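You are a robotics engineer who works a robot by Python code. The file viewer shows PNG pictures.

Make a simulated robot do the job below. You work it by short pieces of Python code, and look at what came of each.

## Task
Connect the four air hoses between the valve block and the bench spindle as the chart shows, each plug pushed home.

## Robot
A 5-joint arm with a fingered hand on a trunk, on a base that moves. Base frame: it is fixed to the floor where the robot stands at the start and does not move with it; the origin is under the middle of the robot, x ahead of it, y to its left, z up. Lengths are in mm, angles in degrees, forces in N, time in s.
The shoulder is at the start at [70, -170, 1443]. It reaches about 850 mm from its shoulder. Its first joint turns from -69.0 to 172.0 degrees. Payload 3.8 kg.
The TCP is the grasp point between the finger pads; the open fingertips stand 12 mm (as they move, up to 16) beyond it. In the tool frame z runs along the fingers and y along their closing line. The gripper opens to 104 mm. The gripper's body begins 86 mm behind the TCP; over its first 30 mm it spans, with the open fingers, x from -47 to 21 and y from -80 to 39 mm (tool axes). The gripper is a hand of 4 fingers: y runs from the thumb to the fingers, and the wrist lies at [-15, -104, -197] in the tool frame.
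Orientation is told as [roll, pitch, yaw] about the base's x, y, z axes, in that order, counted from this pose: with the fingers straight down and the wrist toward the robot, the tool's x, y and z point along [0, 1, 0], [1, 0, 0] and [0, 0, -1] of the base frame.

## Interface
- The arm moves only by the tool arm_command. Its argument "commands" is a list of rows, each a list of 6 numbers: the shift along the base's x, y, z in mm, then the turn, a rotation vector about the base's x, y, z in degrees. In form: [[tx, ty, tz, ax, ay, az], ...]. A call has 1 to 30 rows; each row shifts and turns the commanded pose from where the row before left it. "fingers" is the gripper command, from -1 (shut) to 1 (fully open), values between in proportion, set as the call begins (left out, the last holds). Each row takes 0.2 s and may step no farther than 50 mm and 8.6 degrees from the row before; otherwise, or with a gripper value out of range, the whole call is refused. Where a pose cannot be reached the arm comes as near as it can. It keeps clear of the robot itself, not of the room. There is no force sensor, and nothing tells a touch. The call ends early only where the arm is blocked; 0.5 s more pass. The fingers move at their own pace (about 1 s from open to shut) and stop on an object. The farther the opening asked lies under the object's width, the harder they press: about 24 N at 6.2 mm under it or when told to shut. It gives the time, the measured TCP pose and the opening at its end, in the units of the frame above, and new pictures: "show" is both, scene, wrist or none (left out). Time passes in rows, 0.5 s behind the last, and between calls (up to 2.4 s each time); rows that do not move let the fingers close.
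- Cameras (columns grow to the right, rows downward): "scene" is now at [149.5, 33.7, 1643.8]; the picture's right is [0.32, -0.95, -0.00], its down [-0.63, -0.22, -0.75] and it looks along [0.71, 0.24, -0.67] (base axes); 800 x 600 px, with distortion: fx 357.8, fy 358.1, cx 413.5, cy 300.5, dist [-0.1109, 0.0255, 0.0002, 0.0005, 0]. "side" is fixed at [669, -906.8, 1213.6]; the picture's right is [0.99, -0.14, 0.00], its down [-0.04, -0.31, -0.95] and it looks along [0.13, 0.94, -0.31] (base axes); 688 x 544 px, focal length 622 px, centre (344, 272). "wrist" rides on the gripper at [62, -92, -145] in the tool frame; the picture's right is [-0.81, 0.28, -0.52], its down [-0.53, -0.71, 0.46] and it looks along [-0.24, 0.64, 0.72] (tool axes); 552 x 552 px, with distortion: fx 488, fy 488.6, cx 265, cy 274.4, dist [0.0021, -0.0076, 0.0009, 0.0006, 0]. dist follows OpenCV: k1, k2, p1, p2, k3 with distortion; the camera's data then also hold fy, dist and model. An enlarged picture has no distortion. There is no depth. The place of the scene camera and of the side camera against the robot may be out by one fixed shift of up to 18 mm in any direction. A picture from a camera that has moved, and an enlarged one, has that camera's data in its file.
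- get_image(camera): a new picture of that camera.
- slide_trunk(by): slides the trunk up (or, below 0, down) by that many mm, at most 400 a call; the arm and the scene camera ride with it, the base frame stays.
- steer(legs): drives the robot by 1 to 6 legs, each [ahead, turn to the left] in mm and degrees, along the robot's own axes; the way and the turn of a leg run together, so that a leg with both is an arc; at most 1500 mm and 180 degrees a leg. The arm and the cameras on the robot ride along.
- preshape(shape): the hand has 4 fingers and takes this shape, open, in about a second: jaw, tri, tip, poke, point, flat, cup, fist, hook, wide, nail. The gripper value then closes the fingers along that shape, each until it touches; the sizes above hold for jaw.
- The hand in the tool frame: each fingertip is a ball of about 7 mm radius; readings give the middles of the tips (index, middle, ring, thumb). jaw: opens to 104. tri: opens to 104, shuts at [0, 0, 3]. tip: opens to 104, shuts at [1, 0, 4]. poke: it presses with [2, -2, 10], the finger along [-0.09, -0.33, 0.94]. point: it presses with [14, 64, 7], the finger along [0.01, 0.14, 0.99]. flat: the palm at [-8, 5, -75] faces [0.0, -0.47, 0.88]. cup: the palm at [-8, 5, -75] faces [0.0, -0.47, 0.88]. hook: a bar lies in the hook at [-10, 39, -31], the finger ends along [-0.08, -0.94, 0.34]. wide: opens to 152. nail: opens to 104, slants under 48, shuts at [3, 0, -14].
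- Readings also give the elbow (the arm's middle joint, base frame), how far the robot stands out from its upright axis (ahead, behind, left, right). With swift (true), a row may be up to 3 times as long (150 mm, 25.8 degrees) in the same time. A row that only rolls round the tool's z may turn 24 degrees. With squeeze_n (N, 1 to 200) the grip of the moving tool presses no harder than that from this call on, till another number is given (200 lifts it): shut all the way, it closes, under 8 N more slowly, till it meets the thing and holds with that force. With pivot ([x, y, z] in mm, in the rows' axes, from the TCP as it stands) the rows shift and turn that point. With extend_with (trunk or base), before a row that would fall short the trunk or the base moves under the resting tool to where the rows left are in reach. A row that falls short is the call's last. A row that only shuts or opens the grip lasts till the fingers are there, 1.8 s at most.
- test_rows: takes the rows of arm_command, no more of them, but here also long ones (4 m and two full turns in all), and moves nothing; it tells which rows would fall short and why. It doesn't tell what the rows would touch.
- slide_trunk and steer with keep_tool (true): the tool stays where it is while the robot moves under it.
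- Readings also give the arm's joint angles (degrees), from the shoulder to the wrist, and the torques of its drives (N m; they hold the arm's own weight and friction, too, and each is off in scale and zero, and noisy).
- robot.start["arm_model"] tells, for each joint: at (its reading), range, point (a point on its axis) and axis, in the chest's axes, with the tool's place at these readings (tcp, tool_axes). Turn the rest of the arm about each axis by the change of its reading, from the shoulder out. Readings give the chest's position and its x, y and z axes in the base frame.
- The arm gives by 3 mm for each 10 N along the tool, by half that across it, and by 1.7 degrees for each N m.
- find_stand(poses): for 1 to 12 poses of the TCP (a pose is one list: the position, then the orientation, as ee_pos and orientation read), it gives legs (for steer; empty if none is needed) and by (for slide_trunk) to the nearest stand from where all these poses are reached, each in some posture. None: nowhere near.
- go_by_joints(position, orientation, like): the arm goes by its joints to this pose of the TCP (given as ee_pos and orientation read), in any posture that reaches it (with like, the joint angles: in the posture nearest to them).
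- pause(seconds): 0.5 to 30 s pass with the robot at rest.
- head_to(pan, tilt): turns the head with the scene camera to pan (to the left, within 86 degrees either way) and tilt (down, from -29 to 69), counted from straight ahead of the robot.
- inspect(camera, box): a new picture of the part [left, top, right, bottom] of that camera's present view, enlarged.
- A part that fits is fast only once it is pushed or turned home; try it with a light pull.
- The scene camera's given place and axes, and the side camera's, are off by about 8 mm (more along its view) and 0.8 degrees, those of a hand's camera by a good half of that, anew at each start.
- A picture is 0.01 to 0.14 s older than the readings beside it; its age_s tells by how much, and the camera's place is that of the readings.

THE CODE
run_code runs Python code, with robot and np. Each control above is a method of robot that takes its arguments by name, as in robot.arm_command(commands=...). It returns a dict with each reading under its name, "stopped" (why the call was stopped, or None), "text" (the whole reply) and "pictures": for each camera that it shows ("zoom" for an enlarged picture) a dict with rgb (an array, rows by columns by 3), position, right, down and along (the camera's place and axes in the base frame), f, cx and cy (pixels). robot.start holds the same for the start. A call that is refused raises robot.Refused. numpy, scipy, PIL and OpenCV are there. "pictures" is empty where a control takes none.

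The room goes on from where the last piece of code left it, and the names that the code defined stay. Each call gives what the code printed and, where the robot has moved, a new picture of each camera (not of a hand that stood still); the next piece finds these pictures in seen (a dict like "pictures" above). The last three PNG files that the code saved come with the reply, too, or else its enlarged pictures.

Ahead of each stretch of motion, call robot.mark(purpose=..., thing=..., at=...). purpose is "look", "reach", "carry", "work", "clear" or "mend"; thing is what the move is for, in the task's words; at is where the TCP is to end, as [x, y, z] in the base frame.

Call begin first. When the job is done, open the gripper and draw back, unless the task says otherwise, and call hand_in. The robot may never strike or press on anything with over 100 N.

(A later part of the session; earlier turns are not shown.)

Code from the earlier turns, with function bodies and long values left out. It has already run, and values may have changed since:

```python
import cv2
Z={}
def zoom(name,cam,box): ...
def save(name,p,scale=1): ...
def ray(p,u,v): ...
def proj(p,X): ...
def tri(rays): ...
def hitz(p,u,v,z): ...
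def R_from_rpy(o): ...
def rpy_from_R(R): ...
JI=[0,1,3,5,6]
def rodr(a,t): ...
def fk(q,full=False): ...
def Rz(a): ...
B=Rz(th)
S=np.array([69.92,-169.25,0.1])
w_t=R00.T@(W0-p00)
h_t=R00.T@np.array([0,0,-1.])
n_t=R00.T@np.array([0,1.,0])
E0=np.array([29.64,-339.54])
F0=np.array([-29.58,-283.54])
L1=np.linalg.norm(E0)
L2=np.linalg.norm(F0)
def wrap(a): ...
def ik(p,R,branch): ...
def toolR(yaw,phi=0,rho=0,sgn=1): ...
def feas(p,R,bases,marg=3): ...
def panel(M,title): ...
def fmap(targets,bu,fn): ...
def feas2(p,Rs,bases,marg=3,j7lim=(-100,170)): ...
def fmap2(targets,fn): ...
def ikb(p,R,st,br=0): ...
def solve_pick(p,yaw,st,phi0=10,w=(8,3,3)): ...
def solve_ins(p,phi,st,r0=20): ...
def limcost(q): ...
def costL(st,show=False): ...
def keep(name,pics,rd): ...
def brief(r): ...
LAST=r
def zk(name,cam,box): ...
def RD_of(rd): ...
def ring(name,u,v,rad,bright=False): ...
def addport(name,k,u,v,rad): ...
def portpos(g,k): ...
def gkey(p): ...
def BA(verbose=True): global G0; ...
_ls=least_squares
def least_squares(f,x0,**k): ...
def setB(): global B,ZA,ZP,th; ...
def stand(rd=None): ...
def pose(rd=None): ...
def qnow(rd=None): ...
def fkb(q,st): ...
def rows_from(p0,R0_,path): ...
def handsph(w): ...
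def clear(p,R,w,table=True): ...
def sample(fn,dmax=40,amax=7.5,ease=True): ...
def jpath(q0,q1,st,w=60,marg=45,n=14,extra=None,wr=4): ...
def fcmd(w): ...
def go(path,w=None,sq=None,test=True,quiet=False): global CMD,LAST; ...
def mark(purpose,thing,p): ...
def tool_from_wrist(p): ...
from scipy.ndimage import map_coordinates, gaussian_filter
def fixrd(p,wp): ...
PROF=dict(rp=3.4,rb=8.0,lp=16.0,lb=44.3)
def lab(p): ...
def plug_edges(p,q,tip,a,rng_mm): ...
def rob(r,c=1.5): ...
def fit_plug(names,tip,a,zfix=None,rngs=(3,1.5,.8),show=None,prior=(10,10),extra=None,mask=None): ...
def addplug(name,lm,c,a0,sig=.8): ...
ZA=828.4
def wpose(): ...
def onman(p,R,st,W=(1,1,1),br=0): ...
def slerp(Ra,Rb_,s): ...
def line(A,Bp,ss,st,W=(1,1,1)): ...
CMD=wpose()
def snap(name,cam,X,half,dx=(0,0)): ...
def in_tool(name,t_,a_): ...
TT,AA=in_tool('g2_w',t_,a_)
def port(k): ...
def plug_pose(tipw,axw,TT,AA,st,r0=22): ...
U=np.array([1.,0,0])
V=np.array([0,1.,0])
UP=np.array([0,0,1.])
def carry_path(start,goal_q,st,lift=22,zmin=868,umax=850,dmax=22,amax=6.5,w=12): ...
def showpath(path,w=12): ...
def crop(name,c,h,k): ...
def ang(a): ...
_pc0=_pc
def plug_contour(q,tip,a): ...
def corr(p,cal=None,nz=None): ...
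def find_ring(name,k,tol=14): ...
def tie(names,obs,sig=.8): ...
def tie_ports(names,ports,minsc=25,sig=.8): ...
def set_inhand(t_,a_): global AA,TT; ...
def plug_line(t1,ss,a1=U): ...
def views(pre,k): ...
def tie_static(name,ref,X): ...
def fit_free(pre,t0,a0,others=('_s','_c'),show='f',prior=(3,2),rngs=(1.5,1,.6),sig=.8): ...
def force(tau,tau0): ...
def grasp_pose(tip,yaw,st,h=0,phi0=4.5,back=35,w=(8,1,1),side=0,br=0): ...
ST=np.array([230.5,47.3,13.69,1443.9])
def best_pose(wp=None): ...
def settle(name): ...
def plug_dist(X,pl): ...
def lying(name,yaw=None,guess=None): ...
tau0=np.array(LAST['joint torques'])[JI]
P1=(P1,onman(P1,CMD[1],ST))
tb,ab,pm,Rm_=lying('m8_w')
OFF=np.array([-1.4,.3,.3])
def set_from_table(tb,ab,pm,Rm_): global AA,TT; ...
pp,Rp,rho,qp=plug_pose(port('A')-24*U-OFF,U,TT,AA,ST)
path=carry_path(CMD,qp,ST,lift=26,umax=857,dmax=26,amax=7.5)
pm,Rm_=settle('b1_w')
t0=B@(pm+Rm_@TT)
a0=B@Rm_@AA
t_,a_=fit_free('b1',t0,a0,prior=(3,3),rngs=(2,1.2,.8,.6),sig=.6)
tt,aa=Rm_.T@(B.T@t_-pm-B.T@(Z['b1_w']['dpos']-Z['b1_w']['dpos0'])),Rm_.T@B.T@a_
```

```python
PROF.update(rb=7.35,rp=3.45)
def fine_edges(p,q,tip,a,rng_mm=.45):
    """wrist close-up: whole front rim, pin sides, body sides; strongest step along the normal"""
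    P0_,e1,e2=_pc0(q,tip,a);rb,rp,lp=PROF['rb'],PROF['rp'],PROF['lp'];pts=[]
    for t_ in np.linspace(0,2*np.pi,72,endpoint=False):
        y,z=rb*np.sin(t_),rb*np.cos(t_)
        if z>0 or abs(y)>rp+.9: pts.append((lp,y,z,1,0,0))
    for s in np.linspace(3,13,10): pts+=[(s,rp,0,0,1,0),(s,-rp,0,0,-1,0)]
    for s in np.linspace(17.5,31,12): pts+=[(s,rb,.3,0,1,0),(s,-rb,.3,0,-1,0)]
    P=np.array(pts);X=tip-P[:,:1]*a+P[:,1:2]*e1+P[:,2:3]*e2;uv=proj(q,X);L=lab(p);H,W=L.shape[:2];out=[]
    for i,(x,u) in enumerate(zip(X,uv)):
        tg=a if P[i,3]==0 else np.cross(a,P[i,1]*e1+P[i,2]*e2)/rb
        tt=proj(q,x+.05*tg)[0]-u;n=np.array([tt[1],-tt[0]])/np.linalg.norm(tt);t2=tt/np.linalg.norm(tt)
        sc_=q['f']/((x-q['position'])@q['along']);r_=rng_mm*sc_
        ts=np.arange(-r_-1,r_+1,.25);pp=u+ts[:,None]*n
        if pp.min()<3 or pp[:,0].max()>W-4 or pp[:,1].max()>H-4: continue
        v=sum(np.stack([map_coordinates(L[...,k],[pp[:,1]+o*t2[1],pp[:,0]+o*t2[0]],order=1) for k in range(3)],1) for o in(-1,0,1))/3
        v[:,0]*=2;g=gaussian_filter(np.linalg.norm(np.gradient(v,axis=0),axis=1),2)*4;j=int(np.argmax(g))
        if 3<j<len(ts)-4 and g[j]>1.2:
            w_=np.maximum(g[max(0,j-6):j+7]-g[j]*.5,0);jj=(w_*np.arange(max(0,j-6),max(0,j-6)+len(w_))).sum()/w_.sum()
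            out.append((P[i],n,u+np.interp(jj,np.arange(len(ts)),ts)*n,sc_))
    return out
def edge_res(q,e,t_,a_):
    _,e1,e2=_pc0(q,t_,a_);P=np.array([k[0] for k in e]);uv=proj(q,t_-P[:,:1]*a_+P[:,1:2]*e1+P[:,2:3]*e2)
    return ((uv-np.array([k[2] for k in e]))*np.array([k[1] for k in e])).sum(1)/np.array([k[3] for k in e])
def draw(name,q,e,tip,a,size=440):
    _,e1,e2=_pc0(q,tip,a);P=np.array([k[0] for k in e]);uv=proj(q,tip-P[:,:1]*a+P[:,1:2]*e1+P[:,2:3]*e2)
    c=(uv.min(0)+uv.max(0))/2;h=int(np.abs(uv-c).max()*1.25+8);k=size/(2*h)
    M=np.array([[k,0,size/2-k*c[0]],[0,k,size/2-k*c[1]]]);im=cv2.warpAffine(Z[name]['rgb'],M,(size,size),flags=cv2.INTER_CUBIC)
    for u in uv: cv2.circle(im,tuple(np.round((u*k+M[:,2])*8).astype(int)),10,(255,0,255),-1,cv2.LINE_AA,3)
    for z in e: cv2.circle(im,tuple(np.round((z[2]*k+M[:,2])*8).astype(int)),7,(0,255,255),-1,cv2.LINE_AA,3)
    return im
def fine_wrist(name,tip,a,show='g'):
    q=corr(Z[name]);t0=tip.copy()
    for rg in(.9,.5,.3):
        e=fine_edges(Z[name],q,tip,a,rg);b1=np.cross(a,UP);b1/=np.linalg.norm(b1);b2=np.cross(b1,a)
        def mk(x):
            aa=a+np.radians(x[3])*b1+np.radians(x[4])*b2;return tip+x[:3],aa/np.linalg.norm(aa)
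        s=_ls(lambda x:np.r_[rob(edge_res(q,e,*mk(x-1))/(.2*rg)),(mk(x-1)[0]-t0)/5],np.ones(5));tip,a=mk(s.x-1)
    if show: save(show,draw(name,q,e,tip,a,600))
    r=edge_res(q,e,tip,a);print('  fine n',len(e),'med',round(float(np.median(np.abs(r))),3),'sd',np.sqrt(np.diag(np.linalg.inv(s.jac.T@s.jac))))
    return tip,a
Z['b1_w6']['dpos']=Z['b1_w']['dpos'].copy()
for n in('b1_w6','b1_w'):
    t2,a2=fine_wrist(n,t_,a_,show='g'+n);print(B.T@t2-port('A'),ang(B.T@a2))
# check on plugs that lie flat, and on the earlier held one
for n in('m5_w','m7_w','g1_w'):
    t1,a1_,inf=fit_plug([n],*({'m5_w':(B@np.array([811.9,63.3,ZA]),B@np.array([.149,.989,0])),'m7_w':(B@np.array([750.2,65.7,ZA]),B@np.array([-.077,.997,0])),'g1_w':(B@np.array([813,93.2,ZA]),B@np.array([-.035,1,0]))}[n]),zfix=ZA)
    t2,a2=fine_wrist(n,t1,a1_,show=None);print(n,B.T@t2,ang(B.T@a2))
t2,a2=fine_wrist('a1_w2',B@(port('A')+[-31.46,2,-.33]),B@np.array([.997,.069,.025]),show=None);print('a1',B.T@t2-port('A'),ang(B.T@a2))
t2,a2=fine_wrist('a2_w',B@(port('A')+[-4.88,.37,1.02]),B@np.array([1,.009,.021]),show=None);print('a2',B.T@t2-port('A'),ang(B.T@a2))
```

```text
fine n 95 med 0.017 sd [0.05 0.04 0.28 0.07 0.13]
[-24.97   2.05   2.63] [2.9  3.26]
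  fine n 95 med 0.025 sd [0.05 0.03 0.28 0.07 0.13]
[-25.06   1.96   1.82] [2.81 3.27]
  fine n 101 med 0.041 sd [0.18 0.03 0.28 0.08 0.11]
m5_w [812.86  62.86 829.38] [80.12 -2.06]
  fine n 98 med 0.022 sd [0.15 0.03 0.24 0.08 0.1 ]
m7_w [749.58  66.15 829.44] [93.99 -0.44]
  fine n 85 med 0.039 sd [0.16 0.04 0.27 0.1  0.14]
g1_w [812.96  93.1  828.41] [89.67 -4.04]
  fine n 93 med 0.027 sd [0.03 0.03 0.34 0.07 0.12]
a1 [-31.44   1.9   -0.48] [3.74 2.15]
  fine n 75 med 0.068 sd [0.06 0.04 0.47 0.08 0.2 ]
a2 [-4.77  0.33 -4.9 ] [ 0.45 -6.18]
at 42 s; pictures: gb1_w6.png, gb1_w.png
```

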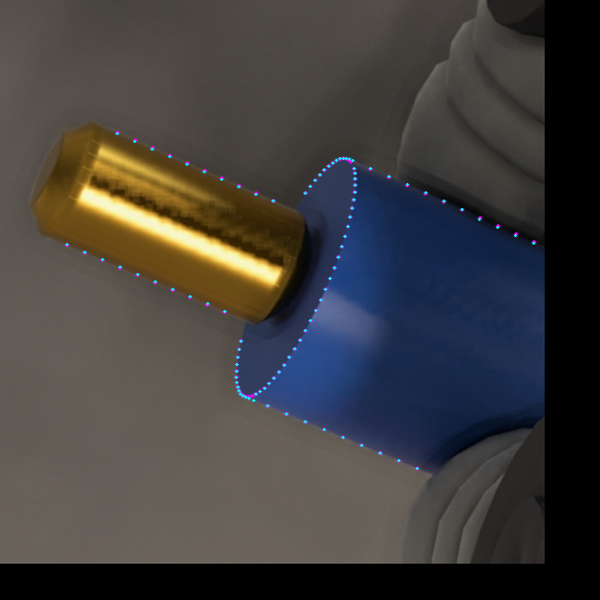

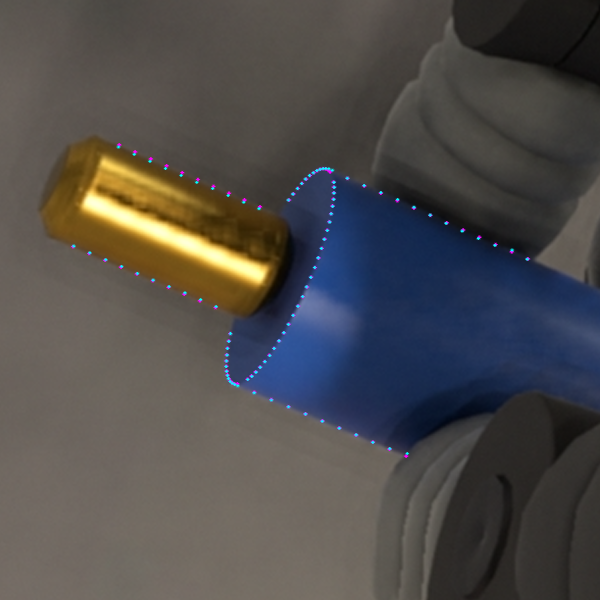

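```python
def unit(a): return np.array(a,float)/np.linalg.norm(a)
def axis(yaw,pitch): return np.array([np.cos(np.radians(pitch))*np.cos(np.radians(yaw)),np.cos(np.radians(pitch))*np.sin(np.radians(yaw)),np.sin(np.radians(pitch))])
set_inhand(B@(port('A')+[-25,2.05,2.75]),B@axis(2.9,3.3))
path=plug_line(port('A')+[-2.5,-.4,-.3],[.25,.6,.85,1])
mark('carry','blue hose plug to valve port A',path[-1][0])
r=go(path)
def views(pre,k):
    X=port(k);tip=CMD[0]+CMD[1]@TT
    snap(pre+'_w6','wrist',tip-15*U,16);snap(pre+'_w','wrist',tip-14*U,36);snap(pre+'_s','side',X-20*U,40);snap(pre+'_c','scene',X-20*U,40)
    p=dict(robot.get_image(camera='wrist')['pictures']['wrist']);p['cam']='wrist';p['rd']=RD_of(LAST);fixrd(p,p);Z[pre+'_wrist']=p
def measure(pre,k,cref=None,sports=None,guess=None):
    if cref: tie_static(pre+'_c',cref,port(k))
    else: tie_ports([pre+'_c'],[k],minsc=60)
    if sports: tie_ports([pre+'_s'],sports,minsc=60)
    else: Z[pre+'_s']['dpos']=B@np.array([-.03,.19,.46])
    pm,Rm_=settle(pre+'_w');Z[pre+'_w']['dpos0']=Z[pre+'_w']['dpos'].copy()
    t0,a0=(B@(CMD[0]+CMD[1]@TT),B@CMD[1]@AA) if guess is None else guess
    t_,a_=fit_free(pre,t0,a0,prior=(3,3),rngs=(2,1.2,.8,.6),sig=.6);print('three views',B.T@t_-port(k),ang(B.T@a_))
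    Z[pre+'_w6']['dpos']=Z[pre+'_w']['dpos'].copy()
    t2,a2=fine_wrist(pre+'_w6',t_,a_);print('rim fit    ',B.T@t2-port(k),ang(B.T@a2))
    tt,aa=Rm_.T@(B.T@t_-pm-B.T@(Z[pre+'_w']['dpos']-Z[pre+'_w']['dpos0'])),Rm_.T@B.T@a_;print('in hand',tt,aa,'at x=0',tt-aa*tt[0]/aa[0])
    return t_,a_,t2,a2
views('b2','A')
t_,a_,t2,a2=measure('b2','A',cref='b1_c',sports='BC')
```

```text
in hand [32.42 -6.06  4.95] [ 0.99 -0.1   0.05]
Traceback (most recent call last):
  File "code39", line 9, in plug_line
    tt=t0+(t1-t0)*np.array([s,sl,sl]);p,R,r0,q=plug_pose(tt,a0+(a1-a0)*sl,TT,AA,ST,r0);out.append((p,R))
                                               ~~~~~~~~~^^^^^^^^^^^^^^^^^^^^^^^^^^^^^^
  File "code33", line 13, in plug_pose
    s=_ls(f,[r0]);p,R=mk(s.x[0]);q,res=ikb(p,R,st)
  File "code33", line 12, in f
    res=ikb(*mk(x[0]),st)[1];return [res if np.isfinite(res) else 1e3]
        ~~~^^^^^^^^^^^^^^
  File "code14", line 5, in ikb
    return q,float(res)
             ~~~~~^^^^^
TypeError: only length-1 arrays can be converted to Python scalars
at 42 s; pictures: none, as the robot has not moved
```

```python
import types
_ikg=dict(np=np,S=S.copy(),w_t=w_t.copy(),h_t=h_t.copy(),n_t=n_t.copy(),E0=E0.copy(),F0=F0.copy(),L1=L1,L2=L2,wrap=wrap,
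  a1=np.degrees(np.arctan2(E0[0],-E0[1])),a2=np.degrees(np.arctan2(F0[0],-F0[1])),__builtins__=__builtins__)
ik=types.FunctionType(ik.__code__,_ikg)
print(ikb(*CMD,ST),qnow())
def views(pre,k):
    X=port(k);tip=CMD[0]+CMD[1]@TT
    snap(pre+'_w6','wrist',tip-15*U,16);snap(pre+'_w','wrist',tip-14*U,36);snap(pre+'_s','side',X-20*U,40);snap(pre+'_c','scene',X-20*U,40)
    p=dict(robot.get_image(camera='wrist')['pictures']['wrist']);p['cam']='wrist';p['rd']=RD_of(LAST);fixrd(p,p);Z[pre+'_wrist']=p
def measure(pre,k,cref=None,sports=None,guess=None):
    if cref: tie_static(pre+'_c',cref,port(k))
    else: tie_ports([pre+'_c'],[k],minsc=60)
    if sports: tie_ports([pre+'_s'],sports,minsc=60)
    else: Z[pre+'_s']['dpos']=B@np.array([-.03,.19,.46])
    pm,Rm_=settle(pre+'_w');Z[pre+'_w']['dpos0']=Z[pre+'_w']['dpos'].copy()
    t0,a0=(B@(CMD[0]+CMD[1]@TT),B@CMD[1]@AA) if guess is None else guess
    t_,a_=fit_free(pre,t0,a0,prior=(3,3),rngs=(2,1.2,.8,.6),sig=.6);print('three views',B.T@t_-port(k),ang(B.T@a_))
    Z[pre+'_w6']['dpos']=Z[pre+'_w']['dpos'].copy()
    t2,a2=fine_wrist(pre+'_w6',t_,a_);print('rim fit    ',B.T@t2-port(k),ang(B.T@a2))
    tt,aa=Rm_.T@(B.T@t_-pm-B.T@(Z[pre+'_w']['dpos']-Z[pre+'_w']['dpos0'])),Rm_.T@B.T@a_;print('in hand',tt,aa,'at x=0',tt-aa*tt[0]/aa[0])
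    return t_,a_,t2,a2
path=plug_line(port('A')+[-2.5,-.4,-.3],[.25,.6,.85,1])
mark('carry','blue hose plug to valve port A',path[-1][0])
r=go(path)
views('b2','A')
t_,a_,tf,af=measure('b2','A',cref='b1_c',sports='BC')
```

```text
(array([ 24.66,  11.26,  58.77, -82.54, 102.73]), 6.3611093629270335e-15) [ 24.2  11.3  60.  -83.2 103. ]
rho 27.8 q [ 33.65  11.19  43.56 -79.79 103.54]
t 43.3 pos [842.4  -97.16 873.  ] err [-0.6   0.58  1.01] rot err [ 0.01 -0.2  -0.32] w 9.0
  tips [[8.5, 9.5, 4.4], [-8.7, 11.3, 3.5], [-24.2, -5.4, -65.9], [-0.6, -13.6, 3.5]] q [ 33.   11.2  45.1 -80.6 103.8] tau [15.4   3.18  5.26  0.02 -0.06] st [ 229.98   47.42   13.69 1443.5 ]
  static b2_c 21 of 21 [-0.46 -0.11 -0.18]
   b2_s B 79 [0.45 1.57]
   b2_s C 119 [0.43 1.73]
  tie [-0.04  0.19  0.46] [-0.   0.   0.  -0.2]
  n [37, 18, 21] wrist shift [-0.02 -0.01  0.13] sd [0.57 0.25 0.3  0.17 0.39]
three views [-1.94 -0.81 -0.63] [ 0.26 -0.02]
  fine n 91 med 0.015 sd [0.07 0.04 0.27 0.08 0.13]
rim fit     [-1.83 -0.85 -0.15] [ 0.1  -0.09]
in hand [33.84 -5.61  6.  ] [ 0.99 -0.1   0.06] at x=0 [ 0.   -2.17  3.98]
at 43 s; pictures: scene, wrist, side, f.png, g.png
```

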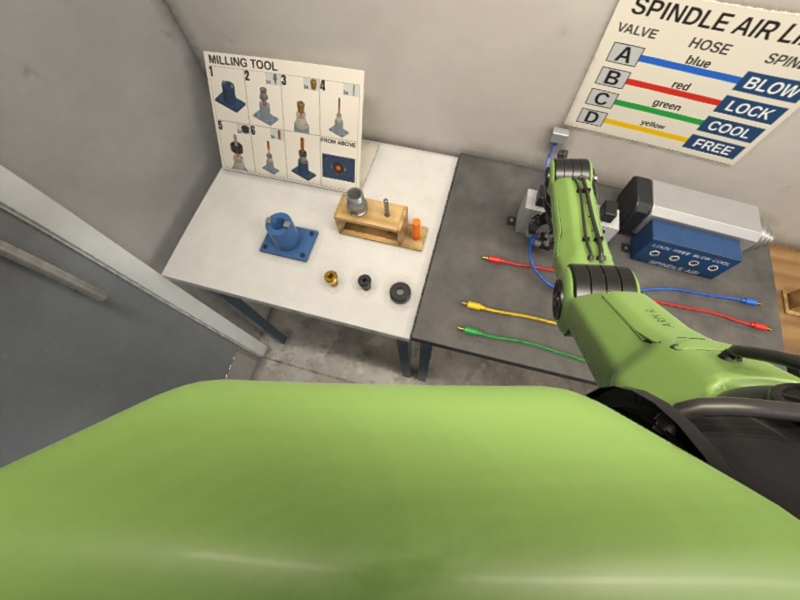

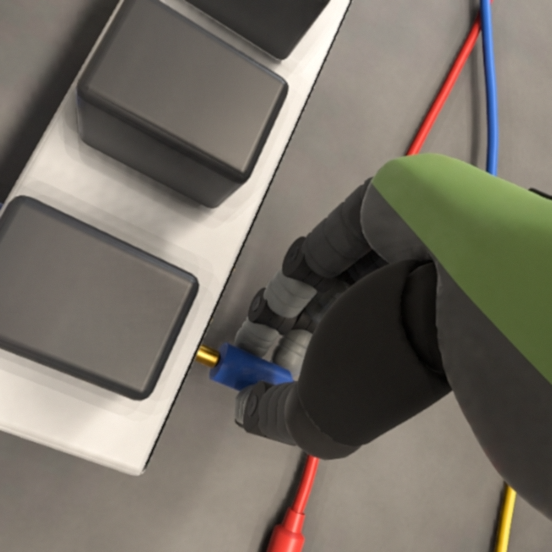

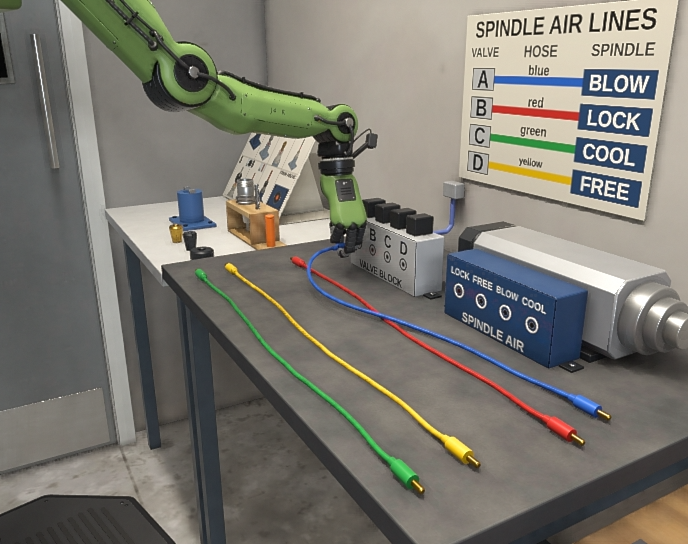

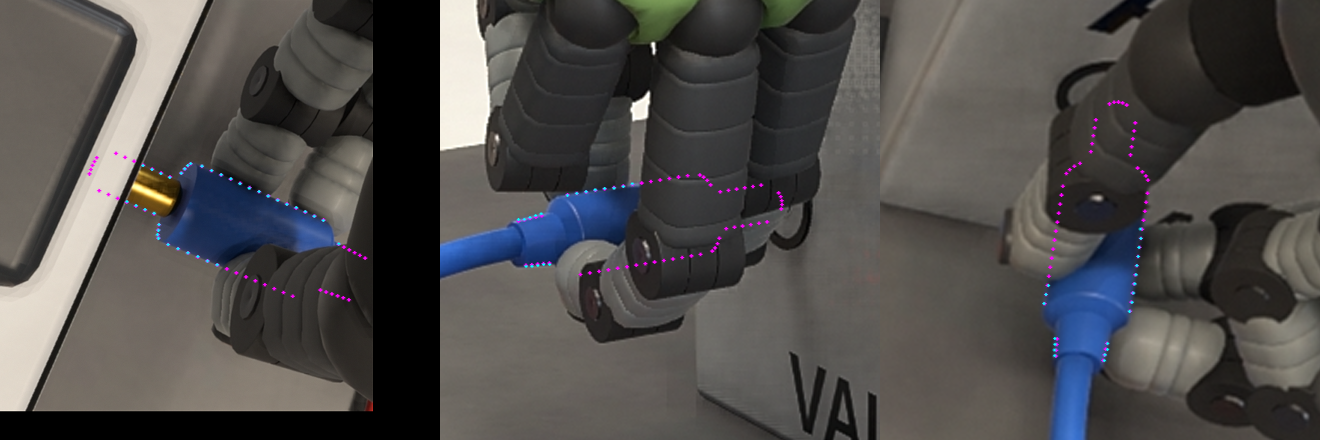

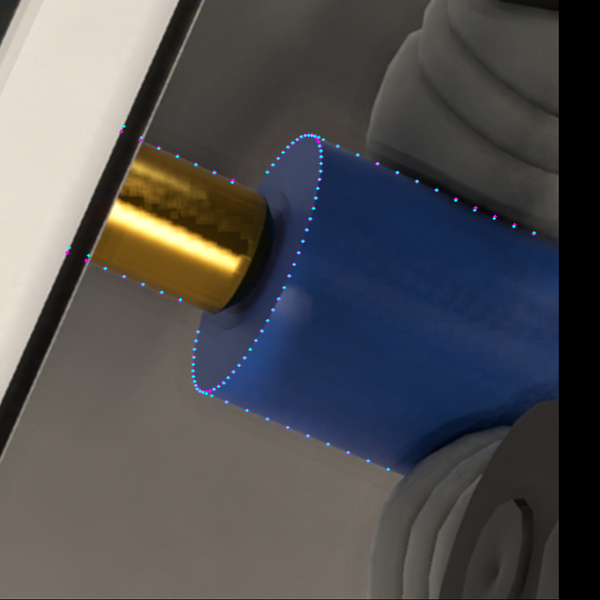

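```python
set_inhand(B@(port('A')+[-1.9,-.8,-.5]),B@axis(.15,-.05))
tau0=np.array(LAST['joint torques'])[JI]
path=[]
for d in(-1.0,1.5,4): path+=plug_line(port('A')+[d,-.25,-.15],[1])
mark('work','blue hose plug into valve port A',path[-1][0]+12*U)
r=go(path);print('force',force(np.array(LAST['joint torques'])[JI],tau0))
views('b3','A')
t_,a_,tf,af=measure('b3','A',cref='b1_c',sports='BC',guess=(B@(port('A')+[2.5,0,0]),B@U))
```

```text
in hand [33.06 -5.67  4.98] [ 0.99 -0.1   0.05]
rho 27.9 q [ 33.84  11.15  43.29 -79.68 103.69]
rho 28.0 q [ 34.6   11.16  41.92 -79.05 103.57]
rho 28.1 q [ 35.4   11.17  40.47 -78.37 103.44]
t 44.2 pos [847.86 -97.48 872.6 ] err [-1.03 -0.38  0.31] rot err [-0.11 -0.16 -0.07] w 8.9
  tips [[8.5, 9.5, 4.4], [-8.7, 11.3, 3.5], [-24.2, -5.4, -65.9], [-0.6, -13.6, 3.5]] q [ 34.7  11.2  42.  -79.2 103.6] tau [15.21  3.24  5.43  0.12 -0.01] st [ 229.73   47.63   13.69 1443.6 ]
force [ 0.49 -0.09 -0.66]
  static b3_c 23 of 23 [-0.45 -0.1  -0.18]
   b3_s B 73 [0.52 1.17]
   b3_s C 120 [0.47 1.59]
  tie [-0.06  0.19  0.39] [-0.1  0.3  0.  -0.4]
  n [28, 18, 22] wrist shift [-0.05  0.08  0.19] sd [0.57 0.26 0.28 0.22 0.37]
three views [ 3.64 -0.35  0.51] [-0.45  0.7 ]
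  fine n 74 med 0.018 sd [0.07 0.04 0.27 0.1  0.16]
rim fit     [ 3.61 -0.29  0.34] [-0.35  0.7 ]
in hand [34.19 -5.97  4.68] [ 0.99 -0.09  0.04] at x=0 [ 0.   -2.71  3.21]
at 44 s; pictures: scene, wrist, side, f.png, g.png
```

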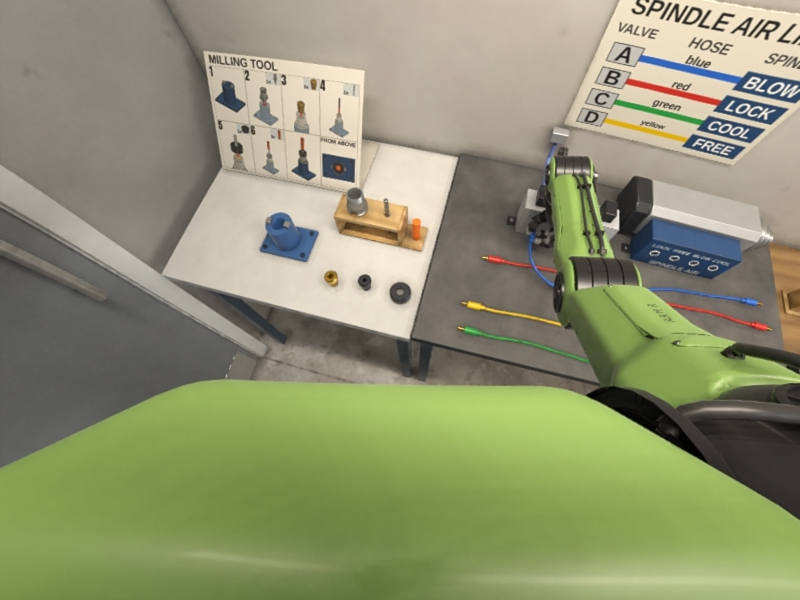

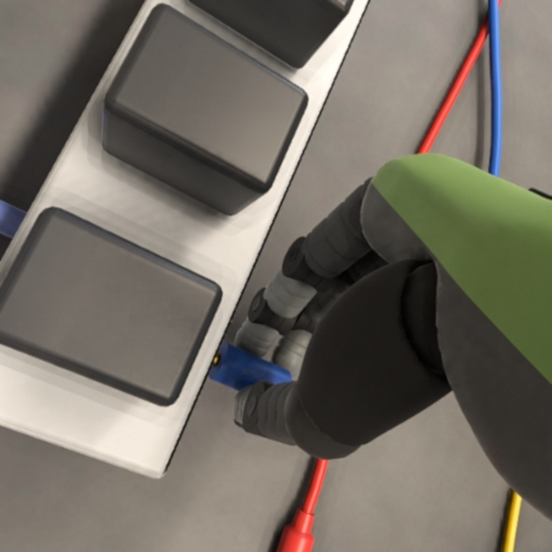

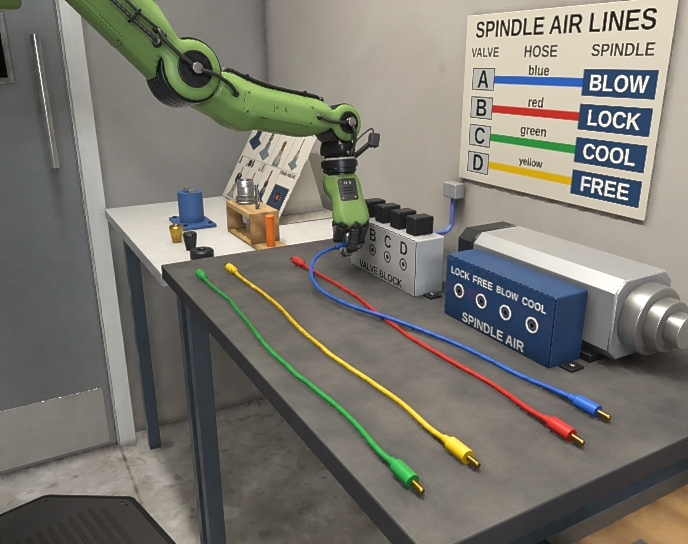

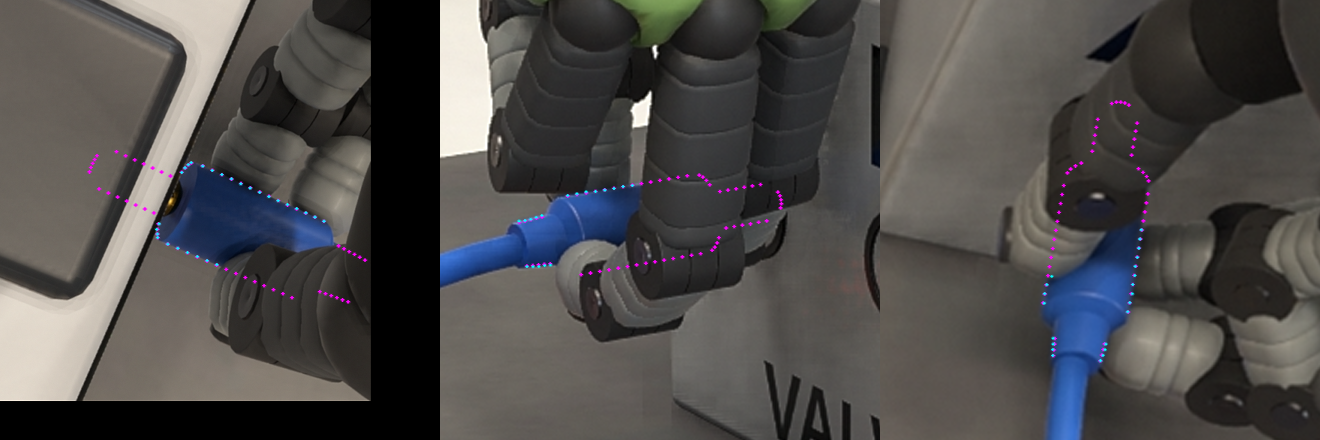

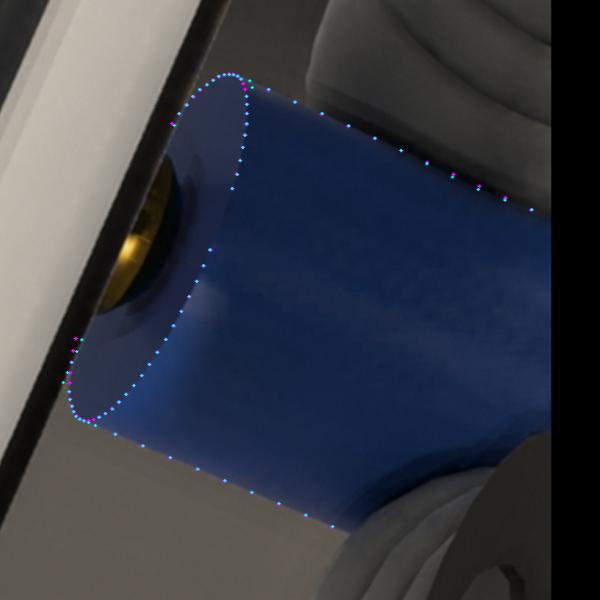

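```python
tau0=np.array(LAST['joint torques'])[JI]
def push_path(k,ds,lat=(-.25,-.15)):
    out=[];r0=25
    for d in ds:
        p,R,r0,q=plug_pose(port(k)+[d,lat[0],lat[1]],U,TT,AA,ST,r0);out.append((p,R))
    print('rho',round(r0,1),'q',q);return out
path=push_path('A',[7,10.5,14,17,20,22.5])
mark('work','blue hose plug into valve port A',path[-1][0]-6*U)
r=go(path,sq=18,w=0);print('force',force(np.array(LAST['joint torques'])[JI],tau0))
def depth_view(pre,k,cref=None,d=16):
    X=port(k);snap(pre+'_s','side',X-20*U,40);snap(pre+'_c','scene',X-20*U,40)
    Z[pre+'_s']['dpos']=B@np.array([-.03,.19,.46])
    if cref: tie_static(pre+'_c',cref,X)
    ims=[]
    for n in(pre+'_s',pre+'_c'):
        q=corr(Z[n]);c=proj(q,B@(X-22*U))[0];h=70;kk=4;im=crop(n,c,h,kk)
        t=np.linspace(0,2*np.pi,40)
        for s,r_ in((16,7.35),(44.4,7.35),(54.4,4.0)):
            for u in proj(q,(X+(d-s)*U+np.outer(np.cos(t),V)*r_+np.outer(np.sin(t),UP)*r_)@B.T):
                cv2.circle(im,tuple(np.round((u-c+h)*kk*8).astype(int)),7,(255,255,0),-1,cv2.LINE_AA,3)
        ims.append(im)
    save('d',np.hstack(ims))
depth_view('b4','A','b1_c')
```

```text
rho 29.0 q [ 43.05  11.3   25.9  -71.21 102.22]
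t 45.9 pos [857.81 -97.32 872.  ] err [-9.58 -0.19 -0.24] rot err [-0.33  0.48  0.01] w 7.9
  tips [[7.2, 7.4, 4.5], [-8.0, 11.3, 3.3], [-24.2, -5.4, -65.9], [-4.6, -14.2, 2.6]] q [ 40.9  11.3  29.9 -73.8 102.5] tau [22.86  4.17  9.56  3.43  0.49] st [ 226.17   47.31   13.67 1442.4 ]
force [14.79  0.59 -1.71]
  static b4_c 20 of 22 [-0.55 -0.03 -0.21]
at 46 s; pictures: scene, wrist, side, d.png
```

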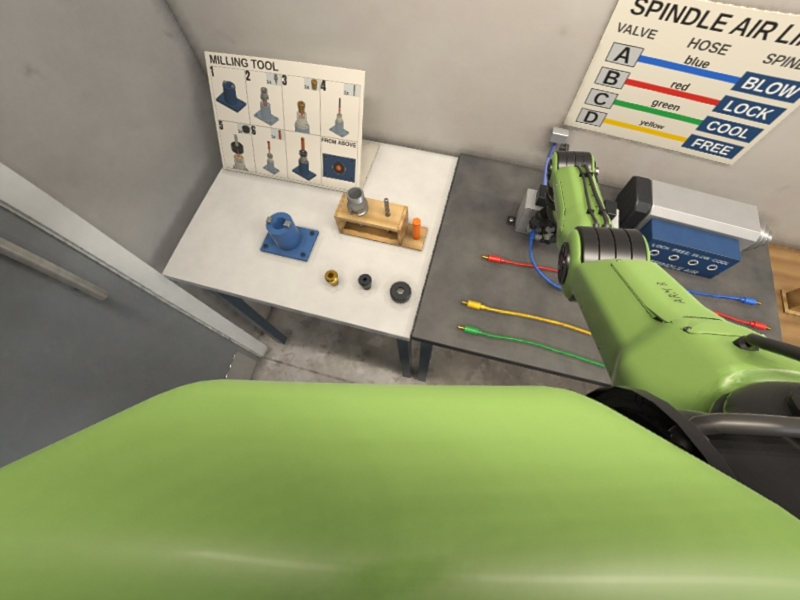

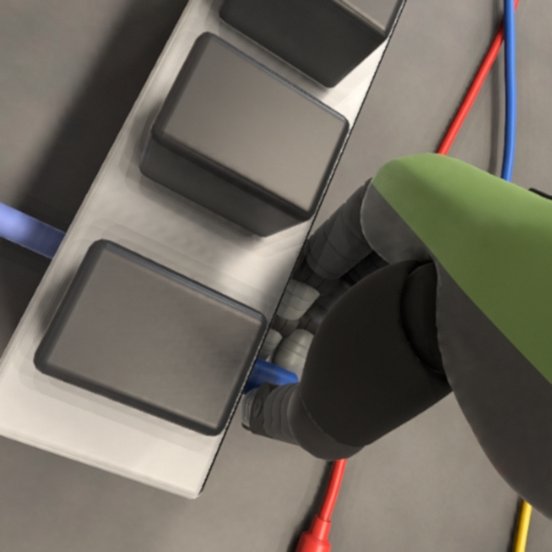

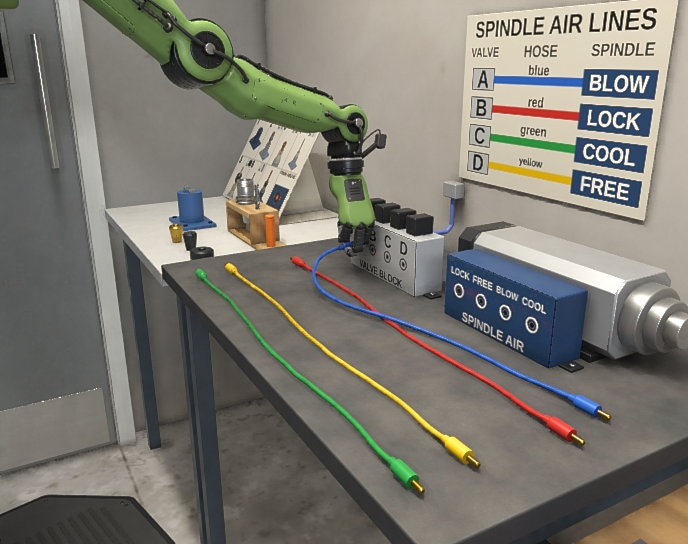

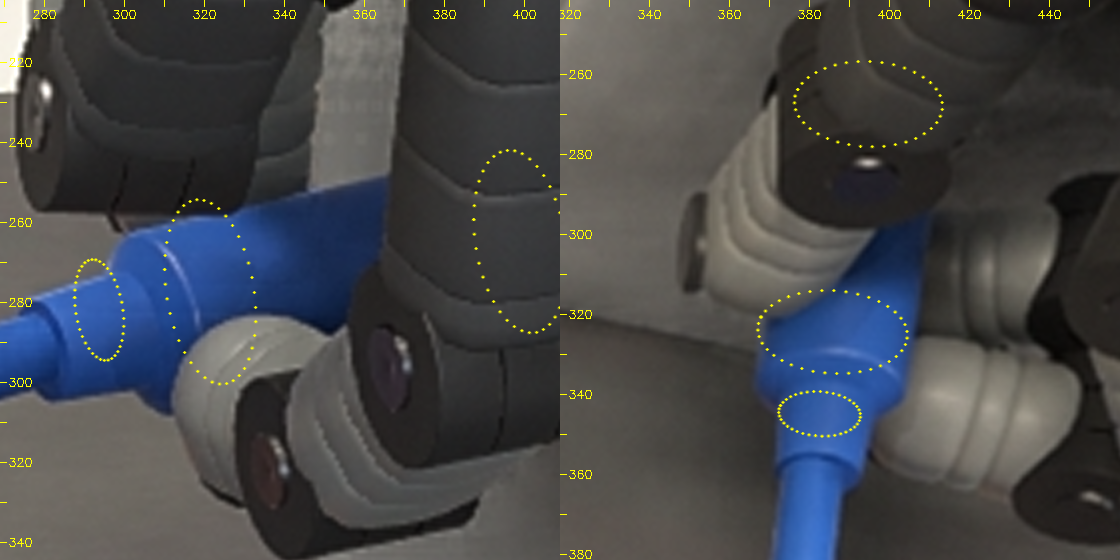

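```python
path=push_path('A',[24.5,26.5],lat=(-.25,.8))
mark('work','blue hose plug into valve port A',path[-1][0]-6*U)
r=go(path,sq=26,w=0);print('force',force(np.array(LAST['joint torques'])[JI],tau0))
depth_view('b5','A','b1_c')
```

```text
rho 29.3 q [ 45.49  11.37  21.21 -68.87 101.84]
t 47.0 pos [860.13 -97.15 872.1 ] err [-11.26  -0.02  -1.07] rot err [-0.4   0.72 -0.15] w 6.5
  tips [[10.6, 7.6, 3.4], [-10.8, 11.1, 3.0], [-24.2, -5.4, -65.9], [-7.9, -13.1, 2.4]] q [ 43.   11.3  25.8 -72.  102.3] tau [25.    3.14 10.29  3.92  0.4 ] st [ 226.12   46.9    13.68 1442.3 ]
force [15.92  2.28  0.35]
  static b5_c 19 of 21 [-0.27 -0.07 -0.11]
at 47 s; pictures: scene, wrist, side, d.png
```

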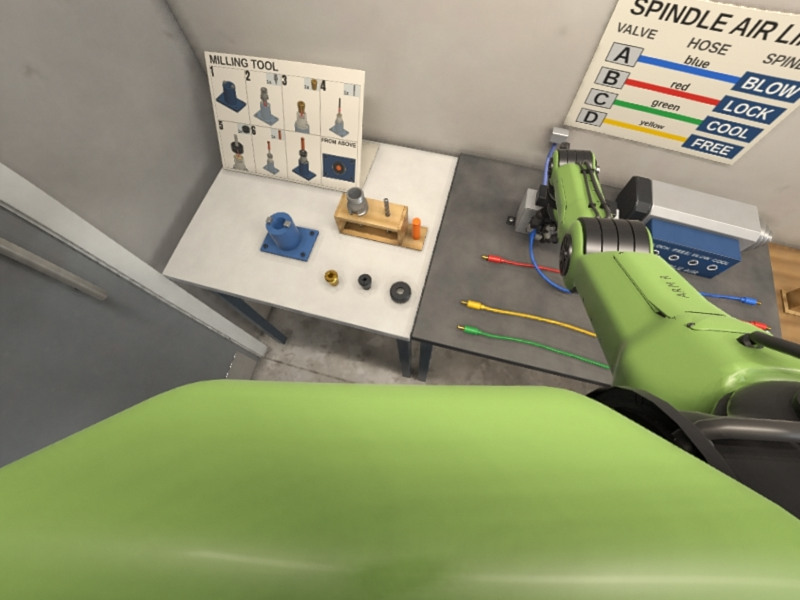

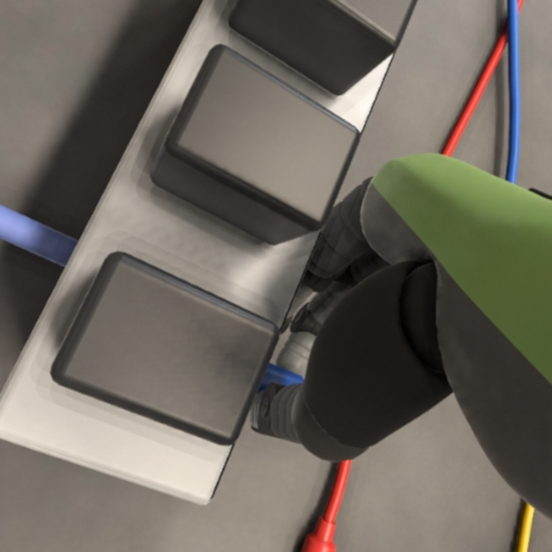

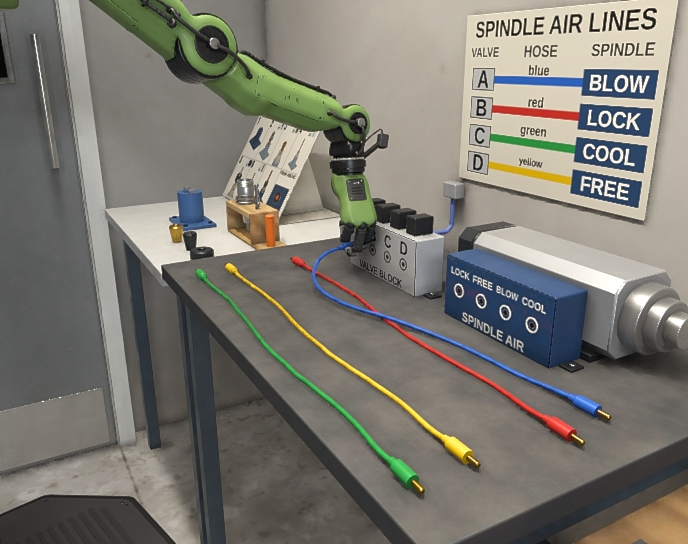

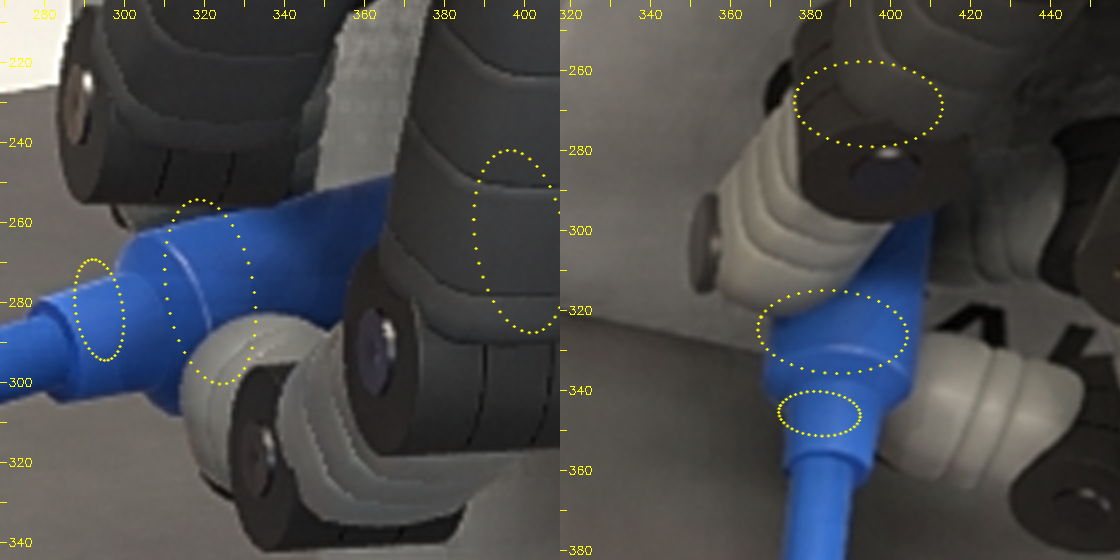

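```python
path=push_path('A',[22,17,13.5],lat=(-.25,.8))
mark('work','blue hose plug in valve port A',path[-1][0])
r=go(path,sq=12,w=0);print('force',force(np.array(LAST['joint torques'])[JI],tau0))
depth_view('b6','A','b1_c')
snap('b6_w','wrist',port('A')-20*U,36);
save('e',Z['b6_w'])
```

```text
rho 28.4 q [ 38.64  11.24  34.66 -75.7  102.9 ]
t 48.2 pos [857.7  -97.06 874.  ] err [-0.69  0.06  0.78] rot err [-0.14  0.07 -0.13] w 6.5
  tips [[9.3, 9.0, 4.2], [-8.6, 11.1, 3.2], [-25.3, -3.9, -65.7], [-3.1, -13.9, 3.3]] q [ 37.8  11.3  36.8 -77.  103.3] tau [15.11  2.17  5.12 -0.4  -0.05] st [ 232.36   46.92   13.71 1442.5 ]
force [-2.69  1.31  2.2 ]
  static b6_c 21 of 21 [-0.61  0.01 -0.23]
at 48 s; pictures: scene, wrist, side, d.png, e.png
```

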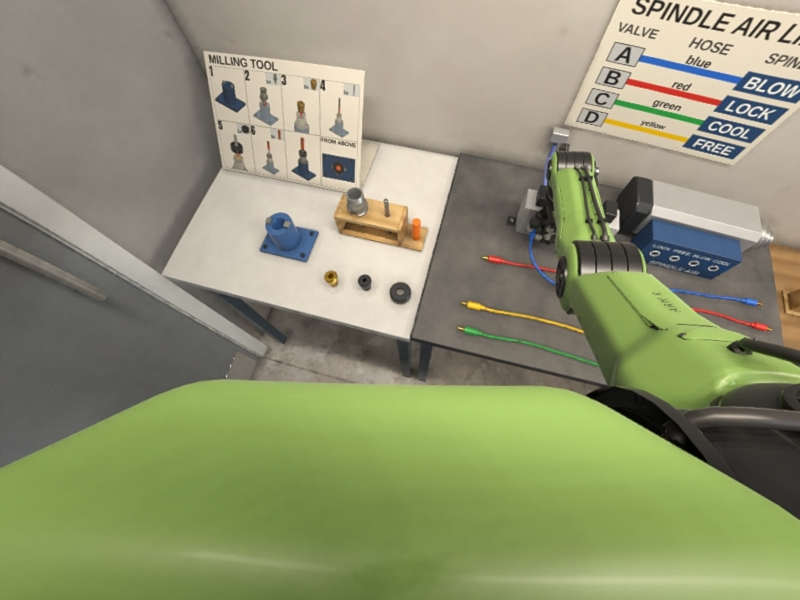

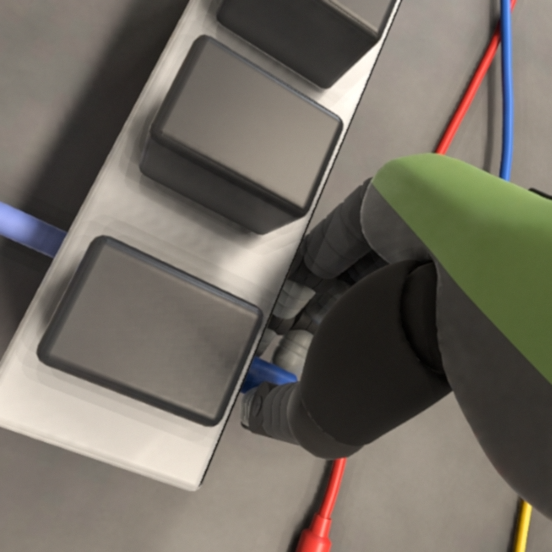

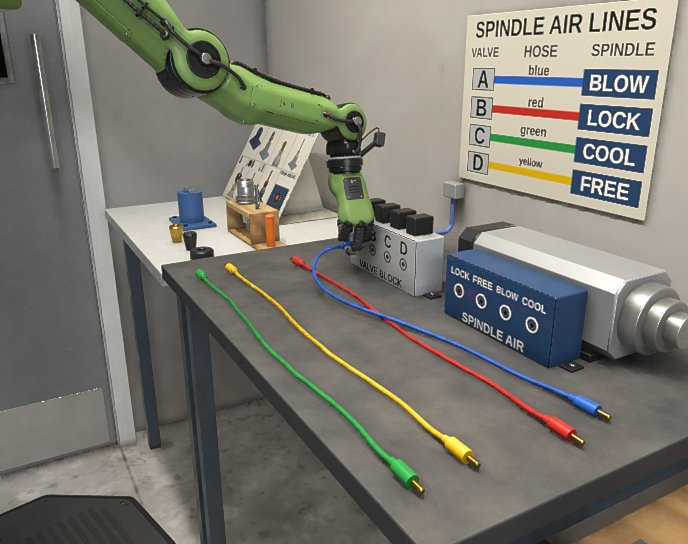

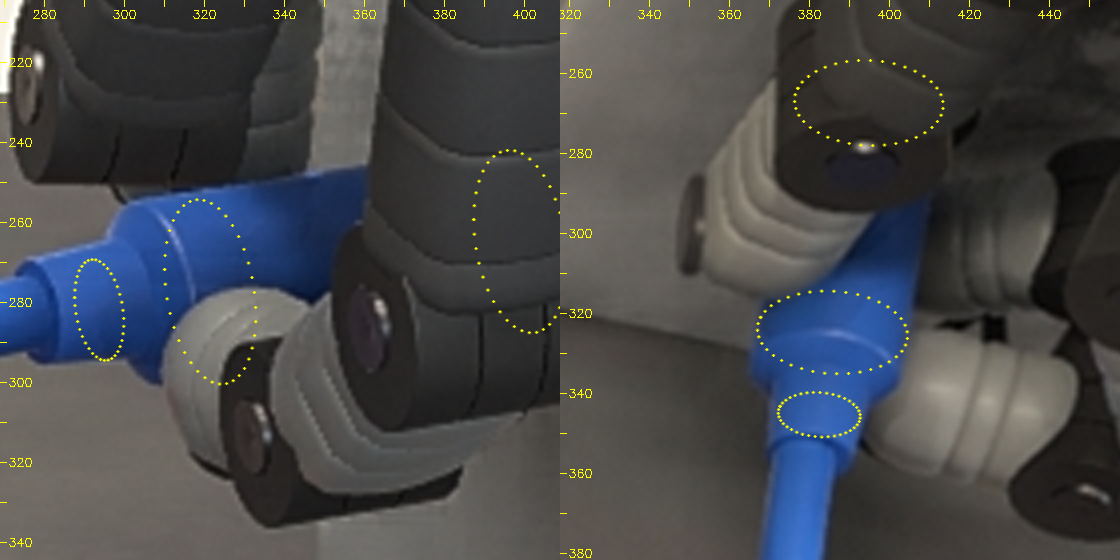

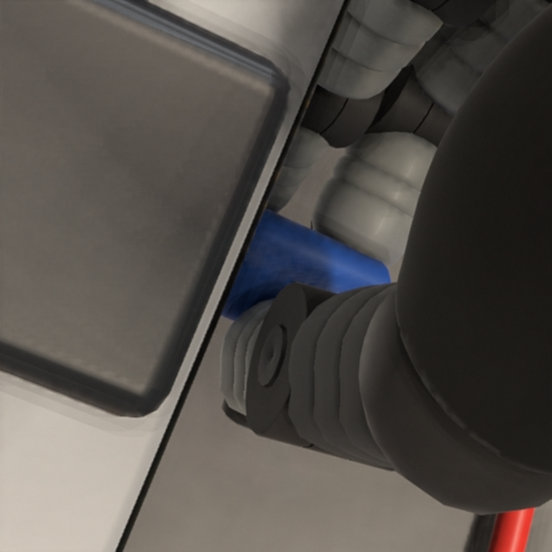

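```python
pm,Rm_=best_pose();OFFN=pm-CMD[0];print('off',OFFN)
def inhand_model(s,phi,skew=-3,y0=-1.8,z0=3.8):
    a=unit([np.cos(np.radians(phi)),np.sin(np.radians(skew)),np.sin(np.radians(phi))]);return np.array([0,y0,z0])+s*a,a
OFF=np.array([-.8,.2,.7])
TT,AA=inhand_model(39.5,9)
pN,RN,rho,qN=plug_pose(port('A')+[10.3,-.2,-.4]-OFF,U,TT,AA,ST);print(pN,CMD[0],rho,qN)
mark('work','blue hose plug in valve port A',pN)
r=go([CMD]+line(CMD,(pN,RN),[.1,.55,1],ST),w=20)
depth_view('b7','A','b1_c')
snap('b7_w','wrist',port('A')-20*U,36);save('e',Z['b7_w'])
```

```text
off [-0.65 -0.08  0.53]
[849.48 -96.99 872.14] [858.39 -97.11 873.22] 28.35877407861691 [ 28.83  11.29  51.27 -76.57 105.95]
t 50.4 pos [847.62 -97.82 872.1 ] err [-1.87 -0.82 -0.04] rot err [-0.24 -0.   -0.1 ] w 20.8
  tips [[8.8, 17.2, 3.9], [-8.2, 17.4, 3.6], [-25.5, -7.0, -55.0], [0.2, -18.0, 2.7]] q [ 28.3  11.4  52.5 -77.3 106.2] tau [14.62  3.63  5.37  0.09 -0.07] st [ 232.02   47.16   13.69 1442.5 ]
  static b7_c 25 of 26 [-0.58 -0.28 -0.24]
at 50 s; pictures: scene, wrist, side, d.png, e.png
```

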